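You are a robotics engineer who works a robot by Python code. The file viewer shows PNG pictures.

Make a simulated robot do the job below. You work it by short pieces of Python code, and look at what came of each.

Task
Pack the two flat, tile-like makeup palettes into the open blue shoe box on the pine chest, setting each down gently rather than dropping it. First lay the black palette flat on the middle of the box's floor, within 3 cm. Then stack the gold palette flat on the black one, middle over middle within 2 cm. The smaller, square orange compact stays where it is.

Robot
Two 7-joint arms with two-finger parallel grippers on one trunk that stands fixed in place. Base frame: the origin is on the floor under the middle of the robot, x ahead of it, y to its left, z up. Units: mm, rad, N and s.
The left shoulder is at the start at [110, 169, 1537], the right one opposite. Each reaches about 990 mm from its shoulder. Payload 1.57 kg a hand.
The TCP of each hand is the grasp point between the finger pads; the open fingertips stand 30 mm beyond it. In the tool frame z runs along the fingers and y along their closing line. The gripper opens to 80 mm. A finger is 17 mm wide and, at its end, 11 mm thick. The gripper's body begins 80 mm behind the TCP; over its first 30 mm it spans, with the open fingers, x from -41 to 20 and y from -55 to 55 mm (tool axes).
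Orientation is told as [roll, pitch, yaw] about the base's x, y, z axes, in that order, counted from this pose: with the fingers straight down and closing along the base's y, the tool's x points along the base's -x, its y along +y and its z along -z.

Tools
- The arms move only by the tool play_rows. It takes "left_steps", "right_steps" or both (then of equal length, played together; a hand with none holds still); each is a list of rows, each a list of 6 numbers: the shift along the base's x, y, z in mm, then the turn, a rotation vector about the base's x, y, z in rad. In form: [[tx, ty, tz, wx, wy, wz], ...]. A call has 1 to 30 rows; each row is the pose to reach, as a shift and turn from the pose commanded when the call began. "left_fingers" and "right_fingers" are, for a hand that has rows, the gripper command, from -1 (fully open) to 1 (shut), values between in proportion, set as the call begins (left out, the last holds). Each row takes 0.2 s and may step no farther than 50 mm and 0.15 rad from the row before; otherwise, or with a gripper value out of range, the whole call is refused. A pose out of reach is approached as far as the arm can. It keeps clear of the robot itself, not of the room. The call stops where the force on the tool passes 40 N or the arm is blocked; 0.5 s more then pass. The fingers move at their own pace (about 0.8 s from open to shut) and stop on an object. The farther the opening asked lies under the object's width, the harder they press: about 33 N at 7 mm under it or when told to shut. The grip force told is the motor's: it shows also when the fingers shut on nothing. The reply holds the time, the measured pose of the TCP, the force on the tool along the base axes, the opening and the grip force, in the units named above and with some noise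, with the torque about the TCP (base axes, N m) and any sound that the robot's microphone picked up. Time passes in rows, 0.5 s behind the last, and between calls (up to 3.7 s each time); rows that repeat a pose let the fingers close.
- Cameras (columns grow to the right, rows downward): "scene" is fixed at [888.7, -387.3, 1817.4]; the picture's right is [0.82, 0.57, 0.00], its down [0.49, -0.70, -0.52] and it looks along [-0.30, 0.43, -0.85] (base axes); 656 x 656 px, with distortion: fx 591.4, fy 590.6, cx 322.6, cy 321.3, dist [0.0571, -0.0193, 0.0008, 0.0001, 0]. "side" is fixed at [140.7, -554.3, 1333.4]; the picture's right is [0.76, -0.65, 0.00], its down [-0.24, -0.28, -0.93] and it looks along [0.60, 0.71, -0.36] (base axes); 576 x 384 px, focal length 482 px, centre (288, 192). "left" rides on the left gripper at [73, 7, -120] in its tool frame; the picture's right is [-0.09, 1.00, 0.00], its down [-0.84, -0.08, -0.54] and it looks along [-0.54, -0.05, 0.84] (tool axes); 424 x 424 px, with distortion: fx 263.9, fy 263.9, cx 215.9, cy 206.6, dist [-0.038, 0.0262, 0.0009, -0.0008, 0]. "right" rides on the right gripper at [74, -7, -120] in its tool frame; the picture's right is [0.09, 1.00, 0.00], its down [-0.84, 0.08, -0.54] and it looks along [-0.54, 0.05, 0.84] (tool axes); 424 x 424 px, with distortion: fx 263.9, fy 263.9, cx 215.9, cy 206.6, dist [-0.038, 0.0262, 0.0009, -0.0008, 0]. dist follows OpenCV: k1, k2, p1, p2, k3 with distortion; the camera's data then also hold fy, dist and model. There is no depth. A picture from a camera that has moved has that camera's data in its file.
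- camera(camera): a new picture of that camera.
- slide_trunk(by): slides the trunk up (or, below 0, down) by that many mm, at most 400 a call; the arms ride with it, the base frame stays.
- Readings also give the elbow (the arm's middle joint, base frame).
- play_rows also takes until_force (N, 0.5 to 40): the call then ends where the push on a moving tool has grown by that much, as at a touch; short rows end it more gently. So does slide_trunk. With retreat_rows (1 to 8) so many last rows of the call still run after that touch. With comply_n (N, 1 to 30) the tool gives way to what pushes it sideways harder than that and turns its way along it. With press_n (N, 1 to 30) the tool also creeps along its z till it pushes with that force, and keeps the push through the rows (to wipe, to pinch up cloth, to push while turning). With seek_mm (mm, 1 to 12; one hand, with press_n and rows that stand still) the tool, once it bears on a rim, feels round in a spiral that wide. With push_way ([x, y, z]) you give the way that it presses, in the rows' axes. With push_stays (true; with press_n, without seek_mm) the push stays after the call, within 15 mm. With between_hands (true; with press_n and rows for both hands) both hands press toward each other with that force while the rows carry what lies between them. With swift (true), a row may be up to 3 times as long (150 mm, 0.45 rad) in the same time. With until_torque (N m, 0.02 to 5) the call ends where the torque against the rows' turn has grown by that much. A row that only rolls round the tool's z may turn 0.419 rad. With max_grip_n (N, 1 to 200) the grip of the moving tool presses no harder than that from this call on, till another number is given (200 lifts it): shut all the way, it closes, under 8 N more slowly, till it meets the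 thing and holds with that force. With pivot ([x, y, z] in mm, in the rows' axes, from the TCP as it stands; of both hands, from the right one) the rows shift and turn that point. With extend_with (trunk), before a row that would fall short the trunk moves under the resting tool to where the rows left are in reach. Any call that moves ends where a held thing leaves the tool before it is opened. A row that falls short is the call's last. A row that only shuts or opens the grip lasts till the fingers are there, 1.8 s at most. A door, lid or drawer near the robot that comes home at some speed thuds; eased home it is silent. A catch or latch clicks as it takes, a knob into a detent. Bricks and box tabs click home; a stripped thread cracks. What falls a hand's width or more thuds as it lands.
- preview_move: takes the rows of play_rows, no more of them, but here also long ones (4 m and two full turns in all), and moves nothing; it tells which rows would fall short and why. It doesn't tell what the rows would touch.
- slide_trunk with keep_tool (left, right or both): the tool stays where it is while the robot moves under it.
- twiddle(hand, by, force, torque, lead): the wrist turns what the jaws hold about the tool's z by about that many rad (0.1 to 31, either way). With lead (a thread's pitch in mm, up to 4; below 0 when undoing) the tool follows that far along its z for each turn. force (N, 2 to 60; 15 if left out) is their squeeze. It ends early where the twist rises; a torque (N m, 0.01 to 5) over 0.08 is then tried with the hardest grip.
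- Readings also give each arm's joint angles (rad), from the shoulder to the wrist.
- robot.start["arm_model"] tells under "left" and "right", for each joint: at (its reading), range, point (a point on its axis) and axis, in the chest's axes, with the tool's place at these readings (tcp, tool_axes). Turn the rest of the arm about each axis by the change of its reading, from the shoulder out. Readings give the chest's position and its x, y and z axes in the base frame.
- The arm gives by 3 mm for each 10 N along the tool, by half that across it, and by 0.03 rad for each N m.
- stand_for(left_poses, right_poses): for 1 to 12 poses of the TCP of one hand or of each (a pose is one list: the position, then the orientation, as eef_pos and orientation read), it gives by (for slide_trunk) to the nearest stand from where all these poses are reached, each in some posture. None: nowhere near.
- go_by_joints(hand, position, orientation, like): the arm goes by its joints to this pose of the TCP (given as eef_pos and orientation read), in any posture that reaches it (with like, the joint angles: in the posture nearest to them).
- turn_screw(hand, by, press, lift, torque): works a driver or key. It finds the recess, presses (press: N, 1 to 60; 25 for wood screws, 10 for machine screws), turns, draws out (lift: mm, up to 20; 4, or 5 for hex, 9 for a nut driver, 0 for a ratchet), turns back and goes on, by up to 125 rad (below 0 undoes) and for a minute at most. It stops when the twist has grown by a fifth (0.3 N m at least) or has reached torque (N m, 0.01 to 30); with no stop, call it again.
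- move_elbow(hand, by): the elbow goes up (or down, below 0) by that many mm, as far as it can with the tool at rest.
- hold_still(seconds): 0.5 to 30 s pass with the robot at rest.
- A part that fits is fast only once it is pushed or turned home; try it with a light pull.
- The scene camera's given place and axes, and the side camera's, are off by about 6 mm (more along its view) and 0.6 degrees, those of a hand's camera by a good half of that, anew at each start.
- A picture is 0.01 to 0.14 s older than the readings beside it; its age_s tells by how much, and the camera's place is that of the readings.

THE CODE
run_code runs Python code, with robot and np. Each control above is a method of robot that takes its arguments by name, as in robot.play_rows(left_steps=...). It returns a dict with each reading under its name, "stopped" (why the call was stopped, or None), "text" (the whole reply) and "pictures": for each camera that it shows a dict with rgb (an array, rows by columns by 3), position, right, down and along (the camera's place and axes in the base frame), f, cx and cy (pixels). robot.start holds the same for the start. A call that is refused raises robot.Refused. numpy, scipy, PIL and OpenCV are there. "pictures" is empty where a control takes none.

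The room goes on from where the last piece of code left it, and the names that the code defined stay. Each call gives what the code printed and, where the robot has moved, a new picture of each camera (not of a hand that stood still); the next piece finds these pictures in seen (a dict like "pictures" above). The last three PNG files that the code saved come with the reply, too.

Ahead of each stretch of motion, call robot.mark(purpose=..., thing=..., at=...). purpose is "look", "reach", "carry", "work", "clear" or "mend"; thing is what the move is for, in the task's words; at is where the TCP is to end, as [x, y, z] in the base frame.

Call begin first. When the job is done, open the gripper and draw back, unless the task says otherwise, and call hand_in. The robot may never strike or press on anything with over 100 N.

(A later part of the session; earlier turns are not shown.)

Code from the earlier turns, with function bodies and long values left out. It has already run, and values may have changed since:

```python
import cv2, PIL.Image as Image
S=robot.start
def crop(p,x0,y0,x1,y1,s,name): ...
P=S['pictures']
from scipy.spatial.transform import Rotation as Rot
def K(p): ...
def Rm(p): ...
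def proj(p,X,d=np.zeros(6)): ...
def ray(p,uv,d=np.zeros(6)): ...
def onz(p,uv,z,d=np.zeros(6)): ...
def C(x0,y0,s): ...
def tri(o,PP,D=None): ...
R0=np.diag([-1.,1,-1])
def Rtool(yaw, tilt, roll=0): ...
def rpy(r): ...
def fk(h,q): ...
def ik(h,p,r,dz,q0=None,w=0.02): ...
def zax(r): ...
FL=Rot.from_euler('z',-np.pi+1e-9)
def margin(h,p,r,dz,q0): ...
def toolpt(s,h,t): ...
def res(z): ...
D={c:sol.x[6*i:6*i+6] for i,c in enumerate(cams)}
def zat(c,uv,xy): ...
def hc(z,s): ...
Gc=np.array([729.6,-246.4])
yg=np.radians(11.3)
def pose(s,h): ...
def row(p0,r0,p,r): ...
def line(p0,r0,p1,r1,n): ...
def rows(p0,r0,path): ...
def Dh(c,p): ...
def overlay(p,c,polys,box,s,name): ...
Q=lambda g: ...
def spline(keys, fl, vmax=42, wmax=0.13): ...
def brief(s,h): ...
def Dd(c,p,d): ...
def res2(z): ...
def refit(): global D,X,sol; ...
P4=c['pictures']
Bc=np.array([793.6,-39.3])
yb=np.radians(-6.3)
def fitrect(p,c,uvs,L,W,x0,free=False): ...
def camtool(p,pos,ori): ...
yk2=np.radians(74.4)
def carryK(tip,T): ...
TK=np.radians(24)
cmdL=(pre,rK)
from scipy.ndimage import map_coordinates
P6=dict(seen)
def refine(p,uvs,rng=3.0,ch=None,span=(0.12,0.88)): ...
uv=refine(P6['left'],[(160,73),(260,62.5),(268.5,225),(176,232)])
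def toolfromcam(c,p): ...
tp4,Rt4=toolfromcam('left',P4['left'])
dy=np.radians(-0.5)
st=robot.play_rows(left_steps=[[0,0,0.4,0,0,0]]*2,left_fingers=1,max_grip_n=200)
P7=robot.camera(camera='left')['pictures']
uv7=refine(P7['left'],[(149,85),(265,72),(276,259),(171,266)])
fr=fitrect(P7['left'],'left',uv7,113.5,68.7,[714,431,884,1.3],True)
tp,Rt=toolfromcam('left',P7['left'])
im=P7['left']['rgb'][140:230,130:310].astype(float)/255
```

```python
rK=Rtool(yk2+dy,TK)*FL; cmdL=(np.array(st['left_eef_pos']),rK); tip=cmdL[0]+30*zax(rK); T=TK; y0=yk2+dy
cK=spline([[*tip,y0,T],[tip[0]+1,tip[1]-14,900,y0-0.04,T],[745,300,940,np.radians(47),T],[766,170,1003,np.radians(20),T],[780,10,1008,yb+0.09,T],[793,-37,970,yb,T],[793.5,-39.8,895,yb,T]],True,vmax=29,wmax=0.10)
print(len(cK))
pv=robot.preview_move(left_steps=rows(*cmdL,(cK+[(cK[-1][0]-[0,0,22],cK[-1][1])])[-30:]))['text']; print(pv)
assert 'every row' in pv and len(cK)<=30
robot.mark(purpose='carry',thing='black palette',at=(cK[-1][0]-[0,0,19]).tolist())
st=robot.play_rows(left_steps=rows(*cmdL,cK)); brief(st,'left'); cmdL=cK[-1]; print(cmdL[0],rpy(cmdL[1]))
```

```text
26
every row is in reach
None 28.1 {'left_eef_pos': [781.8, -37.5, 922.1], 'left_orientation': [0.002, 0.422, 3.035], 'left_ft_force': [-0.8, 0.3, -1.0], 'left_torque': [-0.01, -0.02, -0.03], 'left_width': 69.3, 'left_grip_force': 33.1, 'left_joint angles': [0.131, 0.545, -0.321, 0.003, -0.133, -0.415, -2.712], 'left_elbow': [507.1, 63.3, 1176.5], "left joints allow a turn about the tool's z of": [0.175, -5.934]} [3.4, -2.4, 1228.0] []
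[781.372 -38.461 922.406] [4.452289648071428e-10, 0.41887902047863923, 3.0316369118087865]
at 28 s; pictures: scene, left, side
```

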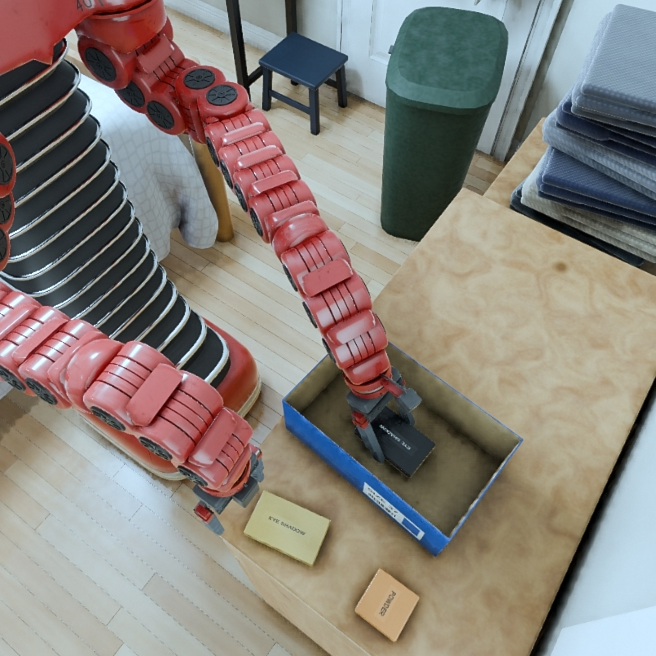

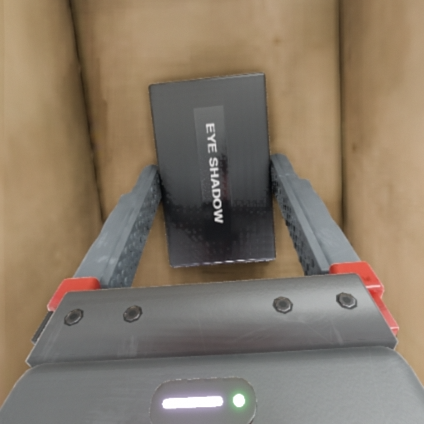

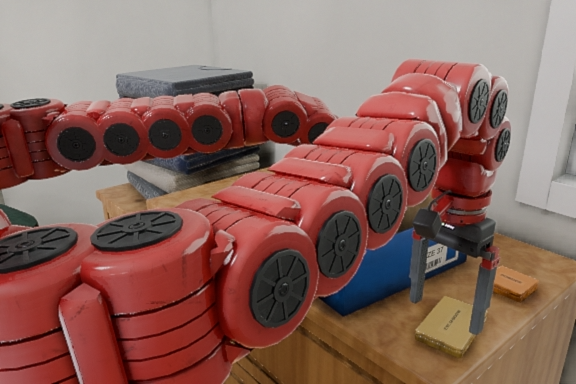

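```python
st=robot.play_rows(left_steps=[[0,0,-z,0,0,0] for z in (5,10,13,15,16.5,18,19.5,21,22.5,24,25.5)],until_force=2.5); brief(st,'left')
```

```text
stopped in row 9 (left hand): the force on the tool changed by as much as was asked; the commanded pose now lies on the row's line, as far along as the tool got 30.4 {'left_eef_pos': [782.1, -39.0, 904.0], 'left_orientation': [0.002, 0.422, 3.035], 'left_ft_force': [0.2, -0.6, -1.0], 'left_torque': [0.02, -0.01, -0.02], 'left_width': 69.3, 'left_grip_force': 33.2, 'left_joint angles': [0.11, 0.539, -0.307, -0.007, -0.143, -0.398, -2.712], 'left_elbow': [505.6, 61.3, 1163.2], "left joints allow a turn about the tool's z of": [0.175, -5.934]} [3.5, -2.5, 1228.0] []
at 30 s; pictures: scene, left, side
```

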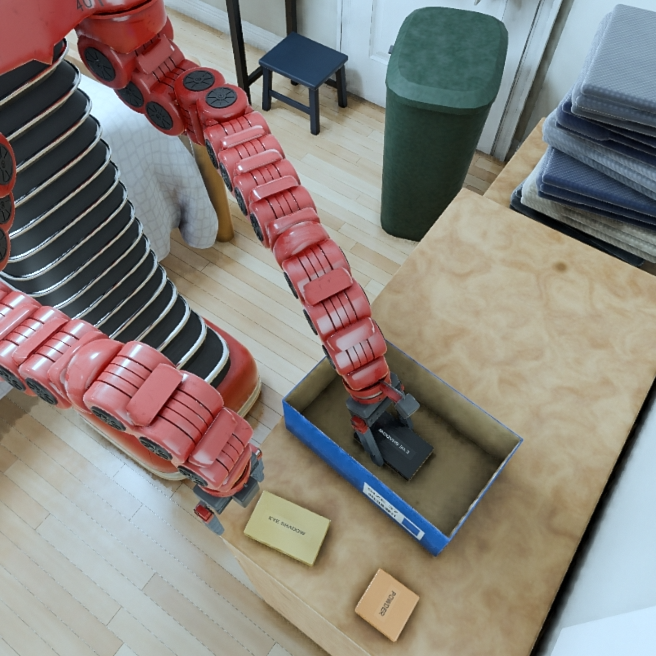

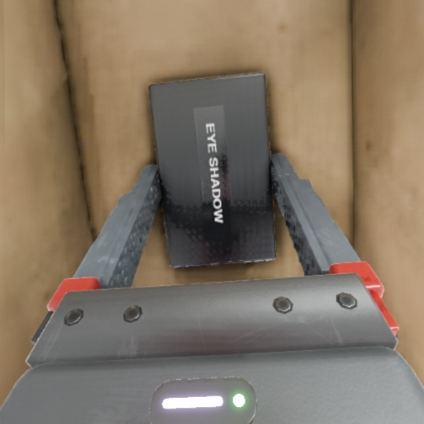

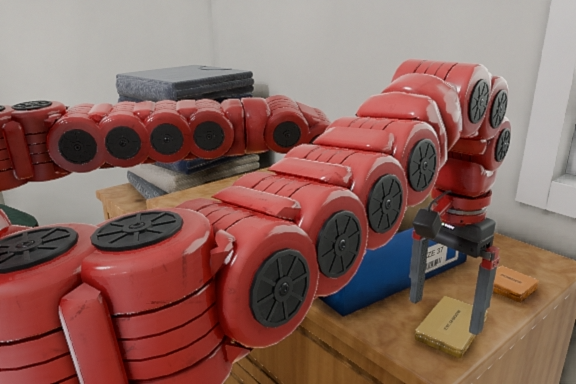

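```python
cmdL=(np.array(st['left_eef_pos']),cmdL[1]); tip=cmdL[0]+30*zax(cmdL[1])
out=spline([[*tip,yb,T],[tip[0]-5,tip[1]+1,930,yb,T],[772,-10,1008,yb+0.09,T],[745,110,1018,np.radians(12),T],[705,240,1018,np.radians(28),T]],True,vmax=42)
pv=robot.preview_move(left_steps=rows(*cmdL,out))['text']; print(len(out),pv)
assert 'every row' in pv
robot.mark(purpose='clear',thing='black palette',at=out[-1][0].tolist())
st=robot.play_rows(left_steps=[[0,0,0,0,0,0]],left_fingers=-1); brief(st,'left')
P8=st['pictures']
assert st['left_width']>77
st=robot.play_rows(left_steps=rows(*cmdL,out)); brief(st,'left'); cmdL=out[-1]
cmdR=pose(st,'right'); Gc=np.array([730.3,-247.3]); yg=np.radians(11.15)
def carryG(tip,y0,T,end):
    return spline([[*tip,y0,T],[tip[0]-2,tip[1],915,y0,T],[738,-228,985,y0-0.03,T],[755,-165,1007,y0-0.10,T],[775,-85,1007,yb+0.06,T],[end[0]-3,end[1]-3,968,yb,T],[*end,yb,T]],False,vmax=27,wmax=0.10)
for tl in (18,20,22,24):
    TG=np.radians(tl); r=Rtool(yg,TG); tp_=np.array([*Gc,873.]); p=tp_-30*zax(r)
    cc=carryG(tp_,yg,TG,[797,-39.5,908])
    for ex in (0,10):
        path=line(*cmdR,p-35*zax(r),r,3)+[(p,r)]+cc+[(cc[-1][0]-[-ex,0,18],cc[-1][1])]
        print(tl,ex,len(path),robot.preview_move(right_steps=rows(*cmdR,path[:30]))['text'])
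```

```text
12 left hand would fall short: row 11, 12 (row 11: joint 3, 6 at its end (1 is at the shoulder); short by 10.0 mm and 0.017 rad; the last pose is in reach with the trunk moved by 50.0 mm; with extend_with the robot looks for a place from which the rows are in reach)
Traceback (most recent call last):
  File "code30", line 5, in <module>
    assert 'every row' in pv
           ^^^^^^^^^^^^^^^^^
AssertionError
at 30 s; pictures: scene, side
```

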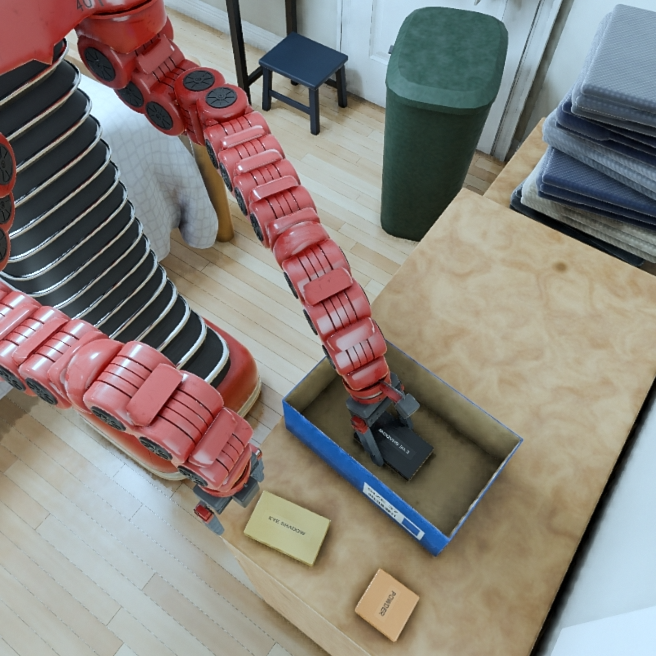

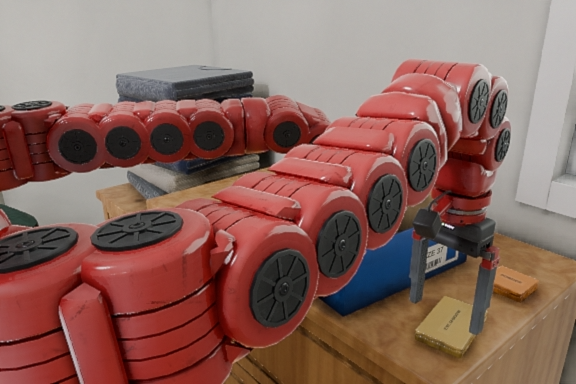

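```python
out=spline([[*tip,yb,T],[tip[0]-4,tip[1]+1,930,yb,T],[782,-10,1006,yb+0.09,T],[775,110,1012,np.radians(12),T],[760,240,1012,np.radians(26),T]],True,vmax=42)
pv=robot.preview_move(left_steps=rows(*cmdL,out))['text']; print(len(out),pv)
assert 'every row' in pv
robot.mark(purpose='clear',thing='black palette',at=out[-1][0].tolist())
st=robot.play_rows(left_steps=[[0,0,0,0,0,0]],left_fingers=-1); brief(st,'left')
P8=st['pictures']
assert st['left_width']>77
st=robot.play_rows(left_steps=rows(*cmdL,out)); brief(st,'left'); cmdL=out[-1]
cmdR=pose(st,'right'); Gc=np.array([730.3,-247.3]); yg=np.radians(11.15)
def carryG(tip,y0,T,end):
    return spline([[*tip,y0,T],[tip[0]-2,tip[1],915,y0,T],[738,-228,985,y0-0.03,T],[755,-165,1007,y0-0.10,T],[775,-85,1007,yb+0.06,T],[end[0]-3,end[1]-3,968,yb,T],[*end,yb,T]],False,vmax=27,wmax=0.10)
for tl in (18,20,22,24):
    TG=np.radians(tl); r=Rtool(yg,TG); tp_=np.array([*Gc,873.]); p=tp_-30*zax(r)
    cc=carryG(tp_,yg,TG,[797,-39.5,908])
    for ex in (0,10):
        path=line(*cmdR,p-35*zax(r),r,3)+[(p,r)]+cc+[(cc[-1][0]-[-ex,0,18],cc[-1][1])]
        print(tl,ex,len(path),robot.preview_move(right_steps=rows(*cmdR,path[:30]))['text'])
```

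```text
12 every row is in reach
None 31.1 {'left_eef_pos': [782.5, -38.5, 903.9], 'left_orientation': [-0.001, 0.419, 3.036], 'left_ft_force': [0.6, 0.0, 1.0], 'left_mean force': [-0.2, 0.07, -0.08], 'left_torque': [0.02, -0.05, -0.02], 'left_width': 80.1, 'left_grip_force': 0.1, 'left_joint angles': [0.101, 0.539, -0.3, -0.007, -0.141, -0.398, -2.716], 'left_elbow': [505.5, 60.7, 1167.2], "left joints allow a turn about the tool's z of": [0.175, -5.934]} [3.2, -2.5, 1228.1] []
None 34.5 {'left_eef_pos': [748.2, 236.1, 1041.4], 'left_orientation': [0.001, 0.419, -2.69], 'left_ft_force': [0.7, 0.1, -0.9], 'left_torque': [0.0, 0.0, 0.0], 'left_width': 80.1, 'left_grip_force': 0.0, 'left_joint angles': [0.855, 0.55, -0.555, 0.133, -0.204, -0.6, -2.506], 'left_elbow': [470.1, 228.6, 1215.2], "left joints allow a turn about the tool's z of": [0.524, -5.76]} [4.5, -0.2, 1228.9] []
18 0 24 every row is in reach
18 10 24 right hand would fall short: row 24 (row 24: the arm can't take that pose from this posture; short by 8.0 mm and 0.0 rad; no clear posture reaches the last pose from here; it does with the tool turned by [0.244, -0.035, 0.087] rad about the base axes; with extend_with the robot looks for a place from which the rows are in reach)
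20 0 24 every row is in reach
20 10 24 every row is in reach
22 0 24 every row is in reach
22 10 24 every row is in reach
24 0 24 every row is in reach
24 10 24 every row is in reach
at 35 s; pictures: scene, left, side
```

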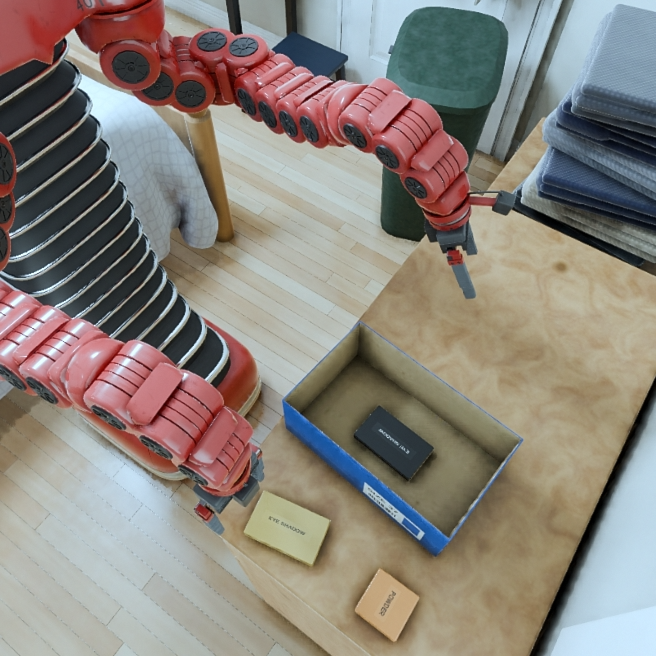

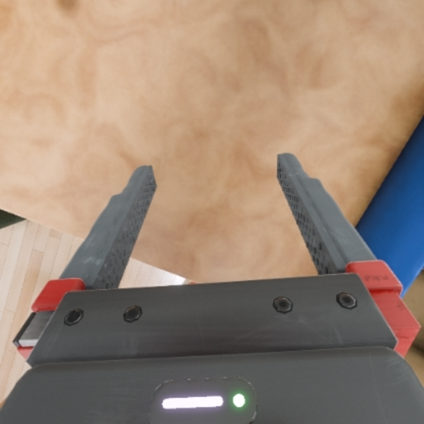

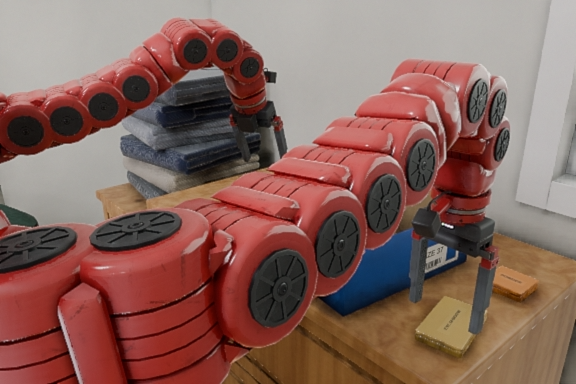

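```python
P9=dict(seen)
uvK=refine(P9['scene'],[(434,448),(411,478),(354,433),(379,405)],rng=2.0); print(uvK,[onz(P9['scene'],u,887.3,D['scene']).round(1) for u in uvK])
print(fitrect(P9['scene'],'scene',uvK,113.5,68.7,[794,-39,887,-.1]))
crop(P9['scene'],335,390,455,495,8,'a.png')
TG=np.radians(20); rG=Rtool(yg,TG); tipG=np.array([*Gc,873.]); pG=tipG-30*zax(rG); pre=pG-32*zax(rG)
robot.mark(purpose='reach',thing='gold palette',at=pG.tolist())
st=robot.play_rows(right_steps=rows(*cmdR,line(*cmdR,pre,rG,6)),right_fingers=-1); brief(st,'right'); cmdR=(pre,rG); print(pre,rpy(rG))
```

```text
[[433.858 447.284]
 [409.928 477.632]
 [354.365 432.615]
 [378.482 404.662]] [array([853.5, -10.9, 887.3]), array([846.8, -76.6, 887.3]), array([733.5, -64.8, 887.3]), array([739.7,   0.6, 887.3])]
(array([792.893, -35.897, 881.954]), array([-5.766]), array([ 0.1, -0.8, -0.7,  0.2, -0.3,  0.8,  0.9, -0.2]))
None 37.1 {'right_eef_pos': [708.8, -250.2, 933.2], 'right_orientation': [0.001, -0.352, 0.194], 'right_ft_force': [-0.7, -0.8, 0.6], 'right_torque': [0.0, 0.01, 0.02], 'right_width': 80.0, 'right_grip_force': 0.1, 'right_joint angles': [1.023, 0.351, -0.642, 0.211, -0.49, -0.607, -0.293], 'right_elbow': [436.3, -243.3, 1107.5], "right joints allow a turn about the tool's z of": [3.316, -2.618]} [4.4, 0.0, 1229.0] []
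[ 709.495 -251.401  931.261] [0.0, -0.34906585039886573, 0.19460421159736774]
at 37 s; pictures: scene, right, side, a.png
```

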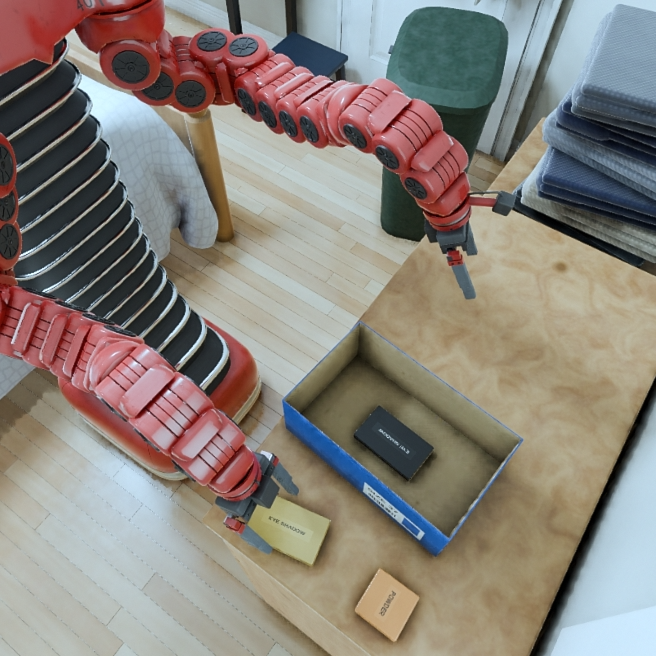

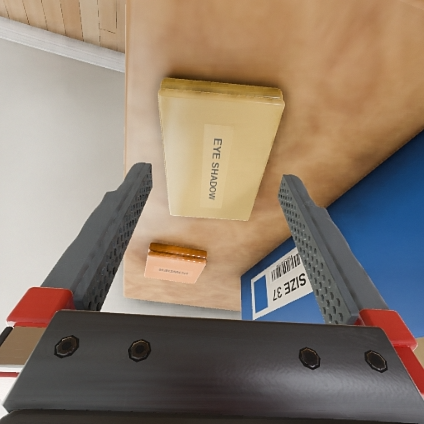

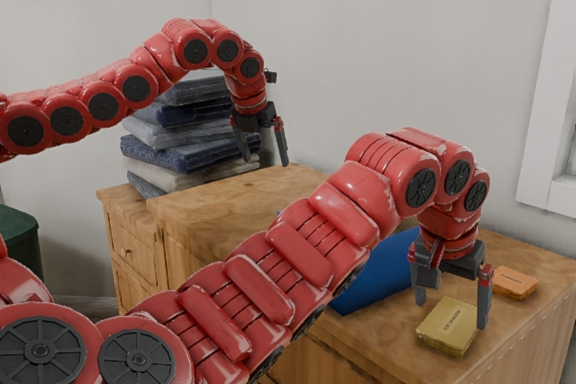

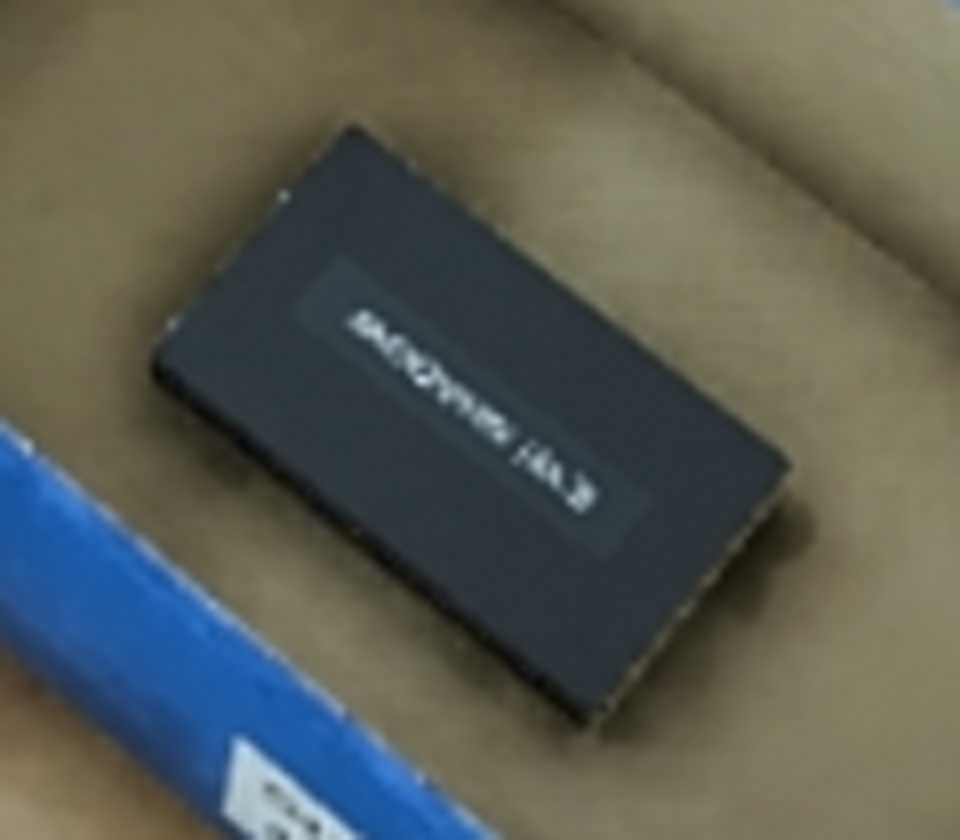

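```python
P10=dict(seen)
k9=C(335,390,8); Kq=np.array([onz(P9['scene'],k9(*u),887.3,D['scene']) for u in[(795,463),(597,712),(153,352),(350,118)]]); print(Kq,Kq.mean(0))
overlay(P10['right'],'right',[Q('G')],(135,65,305,235),6,'a.png')
```

```text
[[853.729 -11.058 887.3  ]
 [846.596 -78.555 887.3  ]
 [733.476 -66.847 887.3  ]
 [739.155   0.978 887.3  ]] [793.239 -38.871 887.3  ]
at 37 s; pictures: a.png
```

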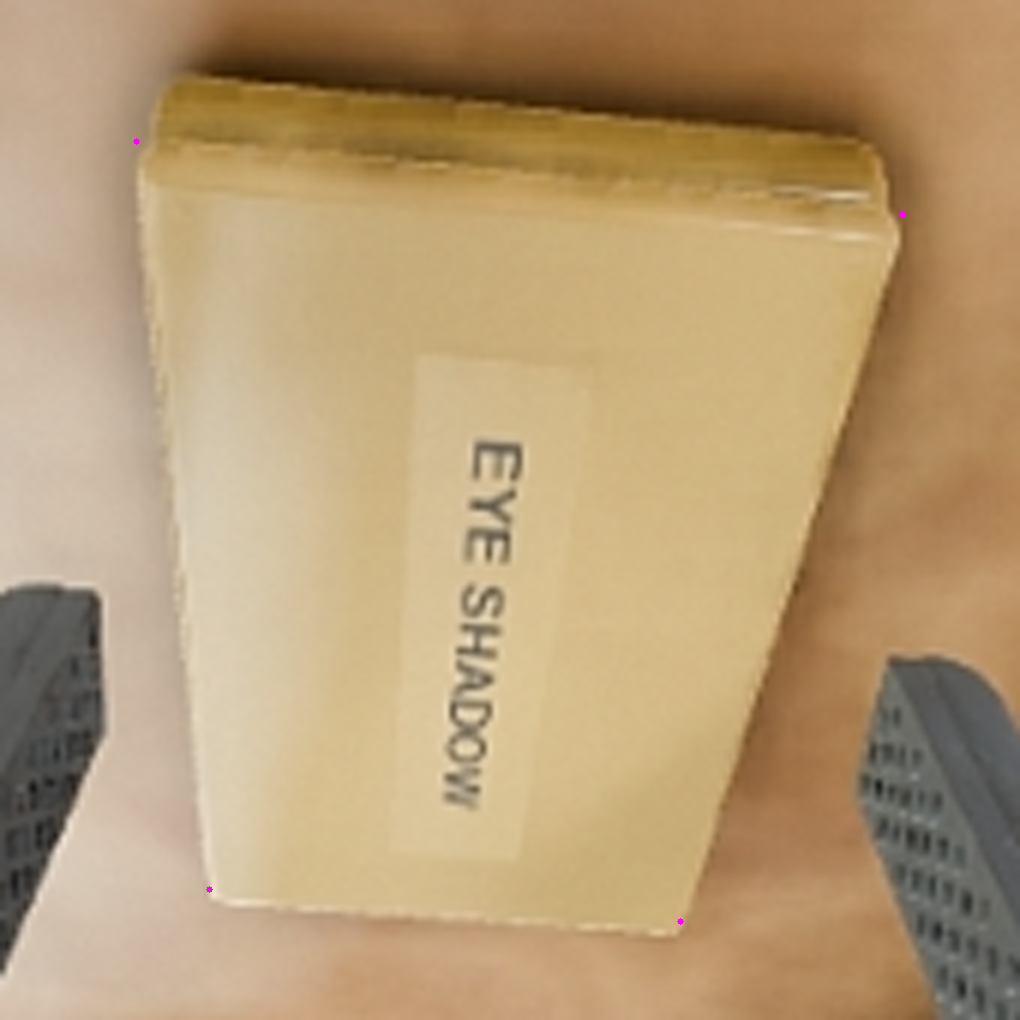

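```python
g10=C(135,65,6); uvG=[g10(679,936),g10(211,901),g10(139,178),g10(903,240)]
fr=fitrect(P10['right'],'right',uvG,114.4,69.5,[730,-247,884,.2]); print(fr)
print(fitrect(P10['right'],'right',uvG,114.4,69.5,[730,-247,884,.2],True))
tp,Rt=toolfromcam('right',P10['right']); print(tp,tp-cmdR[0],np.degrees(np.arctan2(-Rt[1,0],-Rt[0,0])),Rt.T@(fr[0]-tp),fr[0]-(tp+30*Rt[:,2]))
```

```text
(array([ 732.528, -246.436,  885.081]), array([11.209]), array([ 0.3,  0.1,  0.2,  0.5,  0.2, -0.8, -0.5,  0.5]))
(array([ 732.174, -246.516,  885.443]), array([11.113,  0.422, -0.545]), array([ 0.2, -0.5,  0. ,  0.4, -0. , -0.4, -0.1,  0.4]))
[ 707.878 -250.158  934.036] [-1.617  1.243  2.775] 11.038913731128082 [-6.666 -1.114 54.519] [ 14.587   1.732 -20.763]
at 37 s; pictures: none, as the robot has not moved
```

```python
st=robot.play_rows(right_steps=[[8,0.6,-14,0,0,0],[15.6,2.0,-28,0,0,0]]+[[15.6,2.0,-28-1.2*k,0,0,0] for k in range(1,9)],until_force=2.5); brief(st,'right')
if st['right_eef_pos'][2]<904:
    st=robot.play_rows(right_steps=[[0,0,0.8,0,0,0]]*2,right_fingers=1); brief(st,'right')
P11=robot.camera(camera='right')['pictures']
crop(P11['right'],100,20,330,230,5,'a.png')
```

```text
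stopped in row 8 (right hand): the force on the tool changed by as much as was asked; the commanded pose now lies on the row's line, as far along as the tool got 40.1 {'right_eef_pos': [723.7, -247.3, 901.2], 'right_orientation': [0.0, -0.347, 0.193], 'right_ft_force': [0.7, -0.6, 0.6], 'right_torque': [0.0, -0.07, 0.0], 'right_width': 79.9, 'right_grip_force': 0.0, 'right_joint angles': [0.826, 0.337, -0.515, 0.239, -0.433, -0.6, -0.34], 'right_elbow': [450.3, -235.9, 1079.2], "right joints allow a turn about the tool's z of": [3.316, -2.793]} [4.5, -0.7, 1229.0] []
None 41.1 {'right_eef_pos': [723.6, -249.0, 901.9], 'right_orientation': [-0.001, -0.346, 0.19], 'right_ft_force': [-0.2, 0.5, 0.0], 'right_torque': [-0.01, 0.0, 0.01], 'right_width': 69.3, 'right_grip_force': 32.7, 'right_joint angles': [0.826, 0.339, -0.513, 0.237, -0.426, -0.602, -0.335], 'right_elbow': [449.6, -235.6, 1082.4], "right joints allow a turn about the tool's z of": [3.316, -2.793]} [4.7, -0.8, 1229.1] []
at 41 s; pictures: scene, right, side, a.png
```

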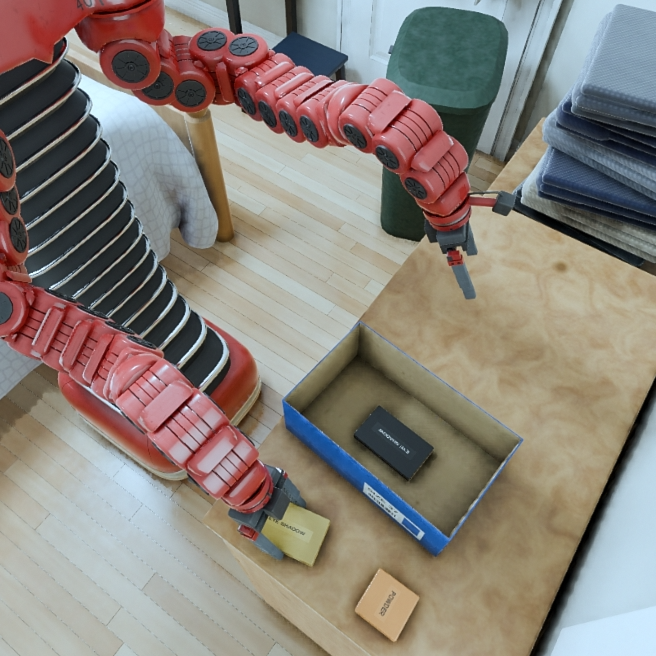

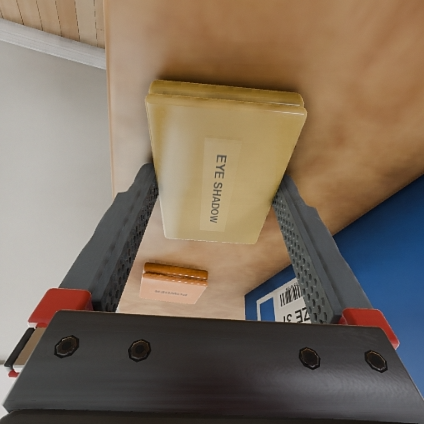

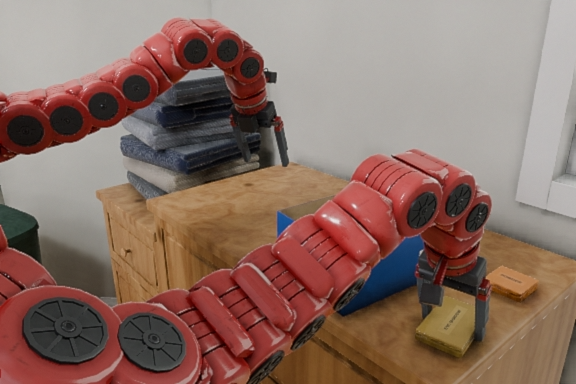

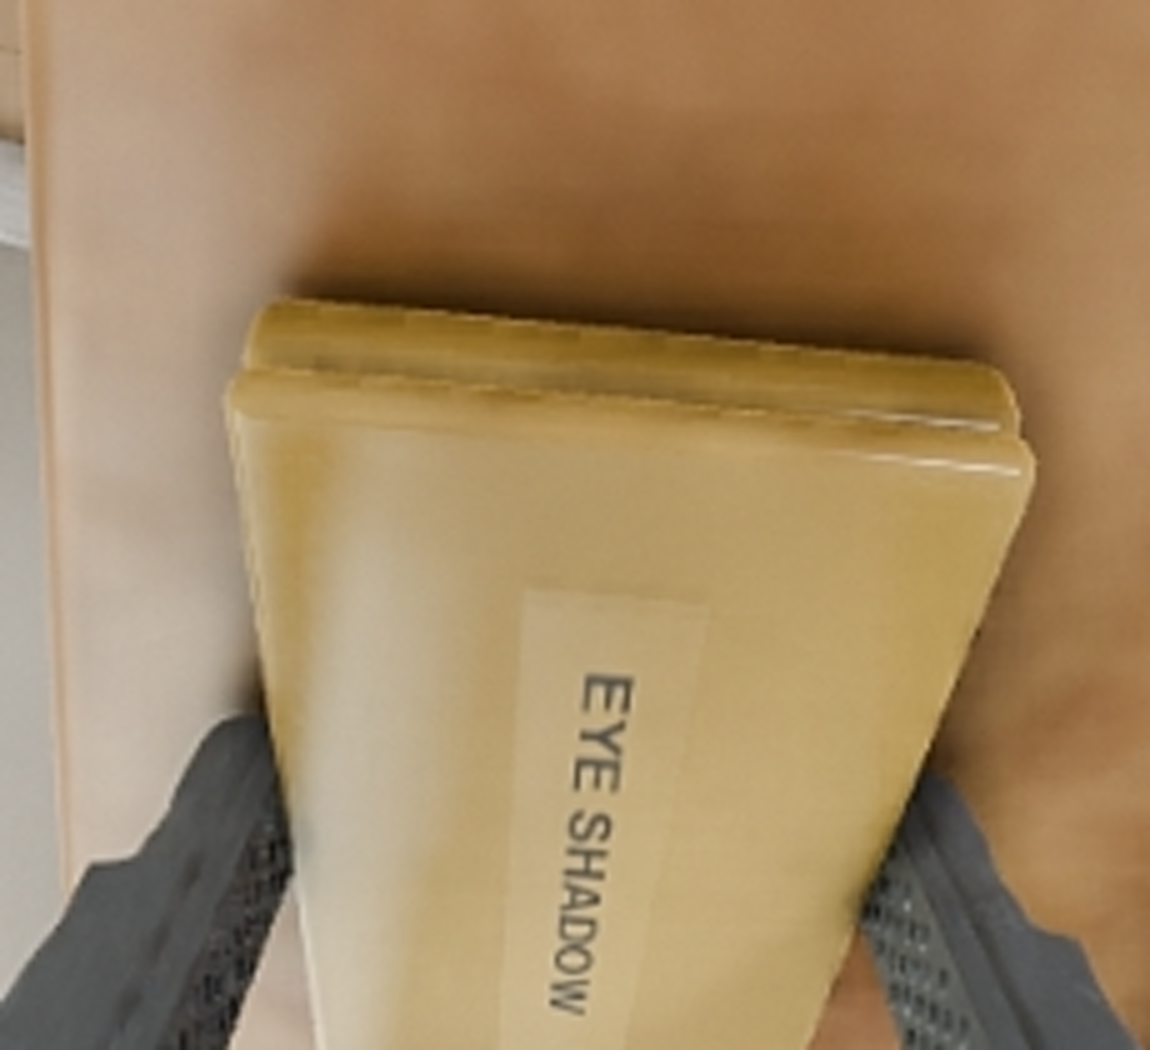

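```python
cmdR=(np.array([723.7,-248.2,901.9]),rG); tip=cmdR[0]+30*zax(rG)
cG=carryG(tip,yg,TG,[795.5,-40,910])
pv=robot.preview_move(right_steps=rows(*cmdR,cG+[(cG[-1][0]-[0,0,22],cG[-1][1])]))['text']; print(len(cG),pv)
ub=np.array([np.cos(yb),np.sin(yb)]); vb=np.array([-ub[1],ub[0]])
for p,r in cG:
    t=p+30*zax(r); d=zax(r)[:2]; d/=np.linalg.norm(d); n=np.array([-d[1],d[0]])
    v=[(t[:2]+a*d+b*n-Bc)@vb for a,b in[(57,35),(-57,35),(0,48),(57,-35),(-57,-35),(0,-48)]]
    print(t.round(),round(min(v)),round(max(v)))
assert 'every row' in pv
```

```text
19 every row is in reach
[ 733. -246.  886.] -263 -162
[ 732. -246.  900.] -263 -162
[ 732. -246.  918.] -263 -162
[ 732. -244.  937.] -261 -160
[ 734. -240.  958.] -256 -156
[ 737. -232.  979.] -247 -148
[ 742. -214.  995.] -228 -131
[ 748. -192. 1003.] -204 -109
[ 754. -168. 1007.] -179 -85
[ 760. -143. 1007.] -154 -60
[ 766. -119. 1007.] -130 -34
[ 772.  -95. 1007.] -105 -10
[ 779.  -73. 1004.] -83 13
[786. -56. 990.] -65 31
[792. -44. 973.] -53 43
[794. -42. 954.] -50 46
[795. -41. 937.] -49 47
[795. -40. 922.] -49 47
[795. -40. 910.] -48 48
at 41 s; pictures: scene, side
```

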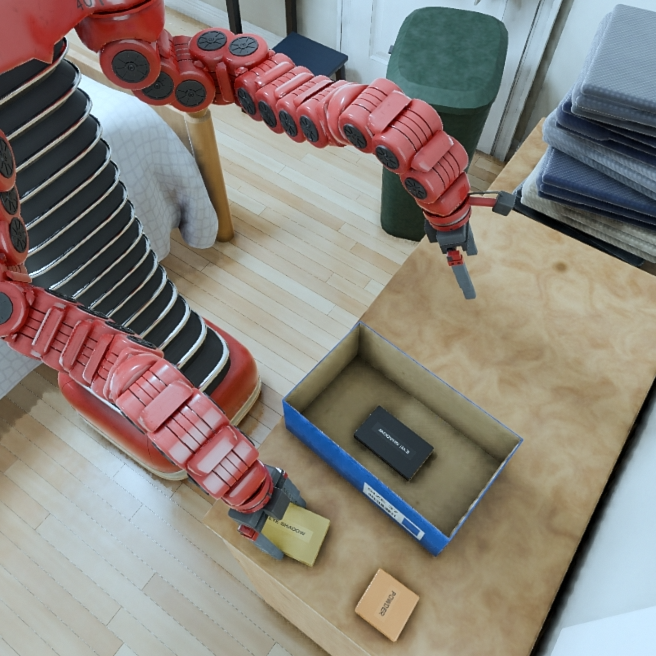

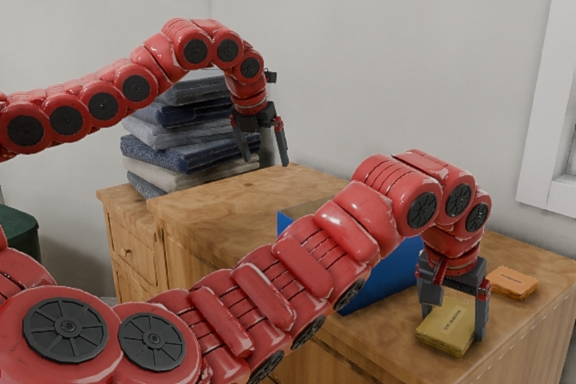

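```python
robot.mark(purpose='carry',thing='gold palette',at=(cG[-1][0]-[0,0,19]).tolist())
st=robot.play_rows(right_steps=rows(*cmdR,cG)); brief(st,'right'); cmdR=cG[-1]; print(cmdR[0],rpy(cmdR[1]))
```

```text
None 45.9 {'right_eef_pos': [785.7, -37.5, 938.6], 'right_orientation': [0.004, -0.349, -0.114], 'right_ft_force': [0.4, 0.9, -1.9], 'right_torque': [0.01, 0.02, 0.03], 'right_width': 69.3, 'right_grip_force': 33.2, 'right_joint angles': [0.185, 0.534, -0.29, 0.044, -0.15, -0.487, 0.504], 'right_elbow': [512.9, -98.9, 1174.5], "right joints allow a turn about the tool's z of": [2.793, -3.491]} [4.4, -0.7, 1229.8] []
[785.301 -38.874 938.191] [-6.938893903907228e-18, -0.34906585039886595, -0.10995574287564278]
at 46 s; pictures: scene, right, side
```

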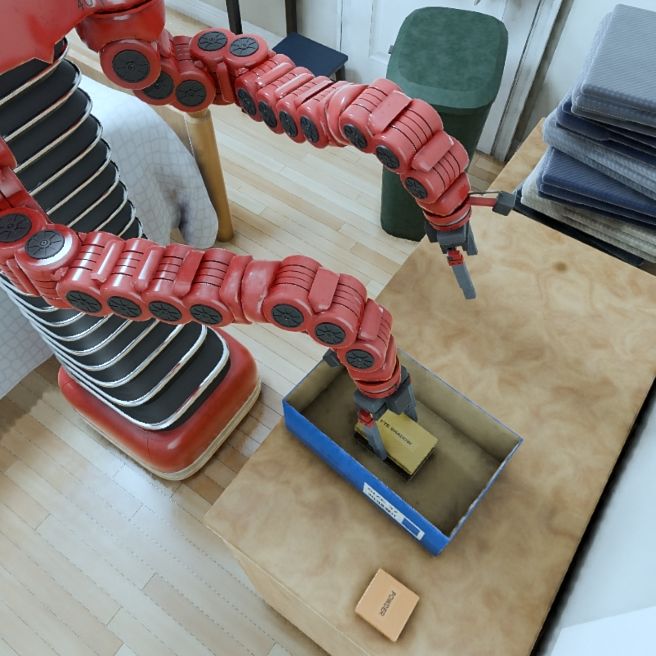

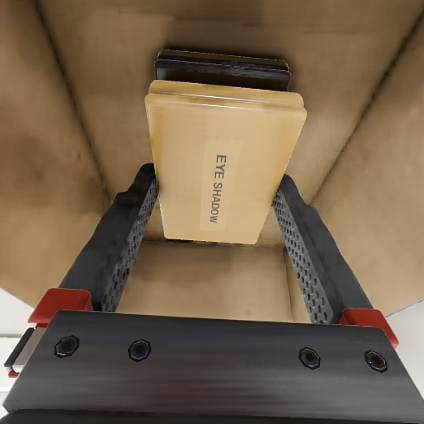

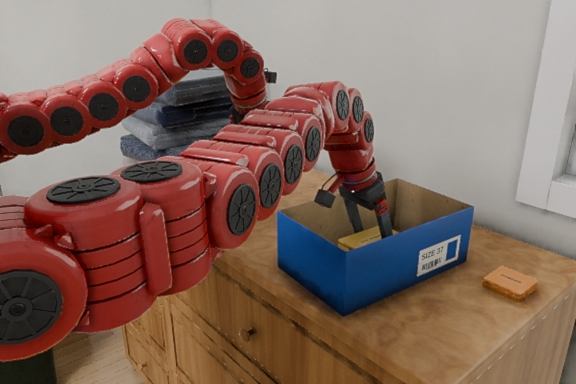

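```python
P12=dict(seen)
overlay(P12['scene'],'scene',[Kq+[0,0,33.4]],(335,390,455,495),8,'a.png')
overlay(P12['right'],'right',[Kq+[0,0,33.4],Kq[2:]],(125,35,325,255),4,'b.png')
```

```text
at 46 s; pictures: a.png, b.png
```

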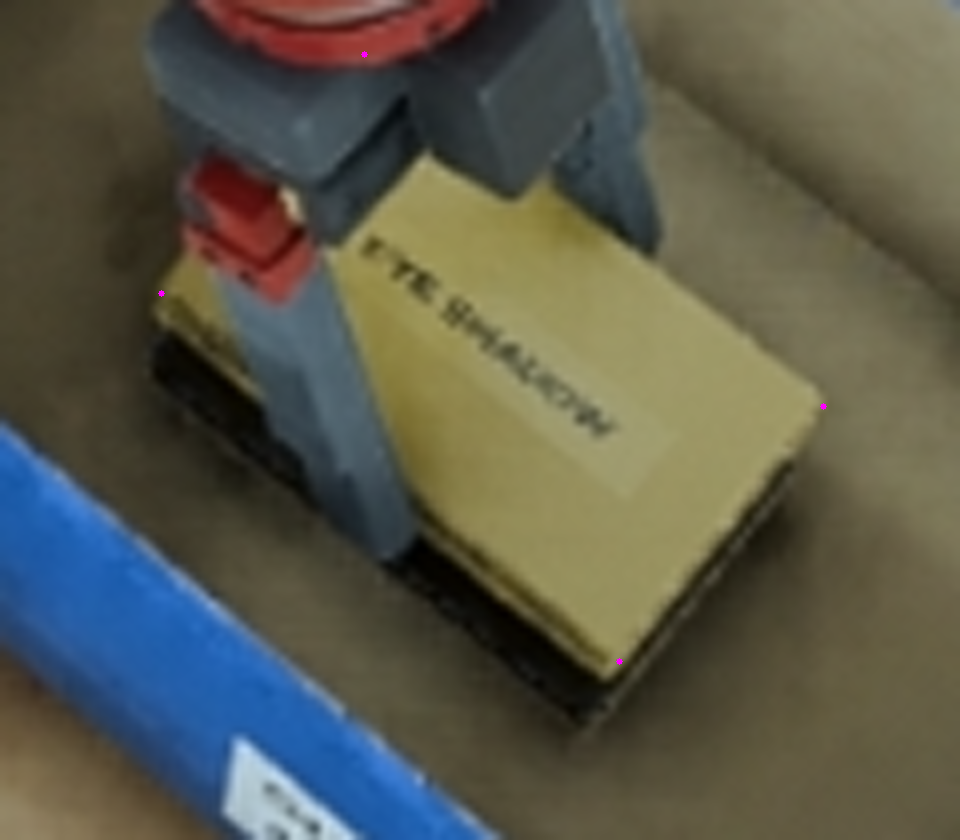

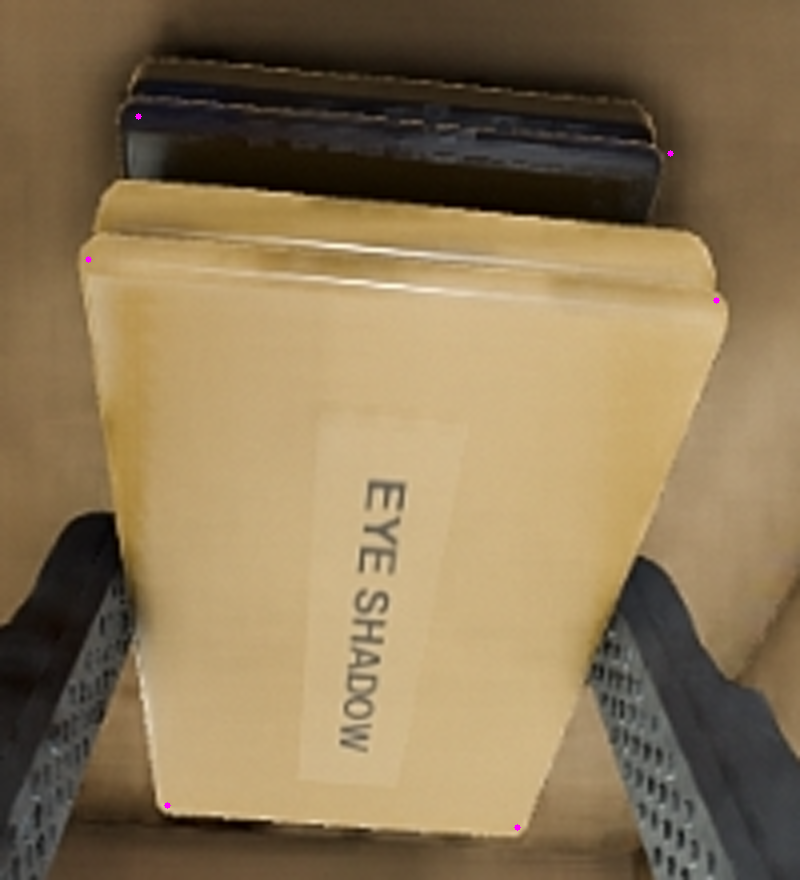

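```python
st=robot.play_rows(right_steps=[[-0.3,-1.2,-z,0,0,0] for z in (5,10,13,15,16.5,18,19.5,21,22.5,24,25.5)],until_force=2.5); brief(st,'right')
```

```text
stopped in row 7 (right hand): the force on the tool changed by as much as was asked; the commanded pose now lies on the row's line, as far along as the tool got 47.8 {'right_eef_pos': [785.5, -41.3, 923.1], 'right_orientation': [0.002, -0.349, -0.112], 'right_ft_force': [0.7, 0.3, 1.1], 'right_torque': [-0.07, 0.02, 0.03], 'right_width': 69.3, 'right_grip_force': 32.8, 'right_joint angles': [0.197, 0.524, -0.297, 0.042, -0.168, -0.476, 0.506], 'right_elbow': [513.9, -103.4, 1165.3], "right joints allow a turn about the tool's z of": [2.793, -3.491]} [4.1, -0.7, 1229.8] []
at 48 s; pictures: scene, right, side
```

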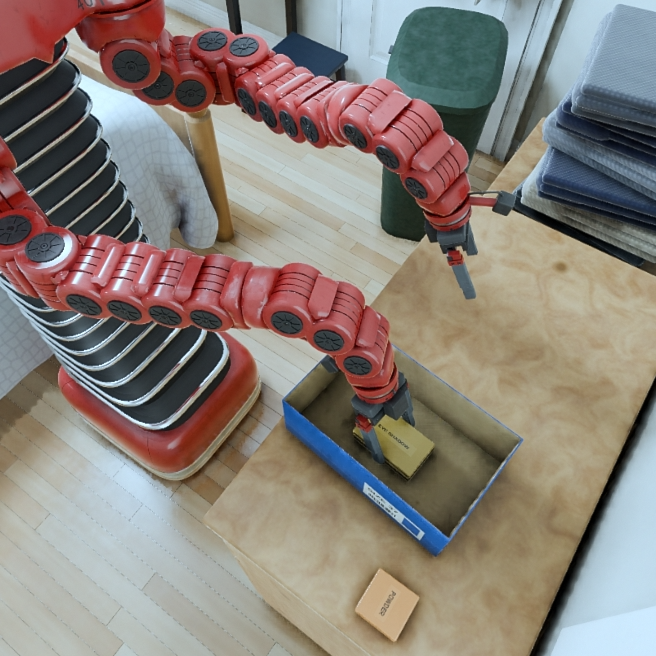

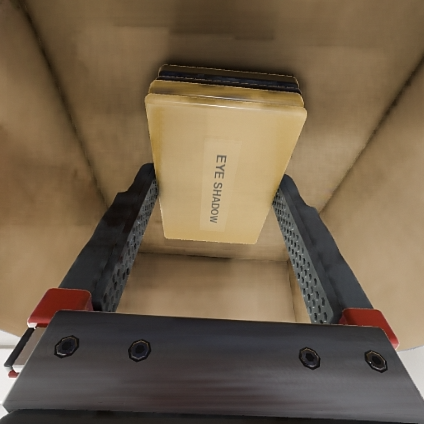

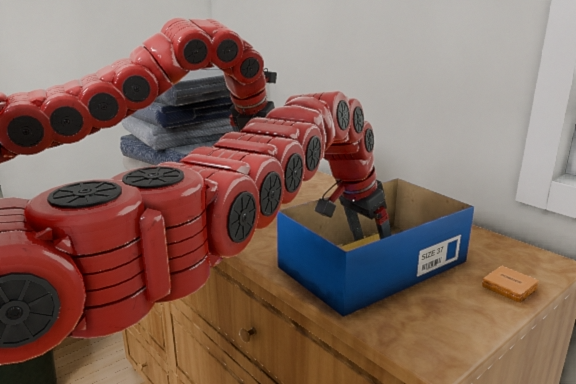

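```python
P13=dict(seen)
crop(P13['right'],135,50,320,130,6,'a.png')
crop(P13['scene'],335,390,455,495,8,'b.png')
cmdR=(np.array(st['right_eef_pos']),cmdR[1]); tip=cmdR[0]+30*zax(cmdR[1])
out=spline([[*tip,yb,TG],[tip[0]-3,tip[1]-0.5,945,yb,TG],[778,-72,1006,yb+0.04,TG],[750,-160,1016,yb+0.10,TG],[715,-260,1016,0.05,TG]],False,vmax=40)
print(len(out),robot.preview_move(right_steps=rows(*cmdR,out))['text'])
```

```text
11 every row is in reach
at 48 s; pictures: scene, side, a.png, b.png
```

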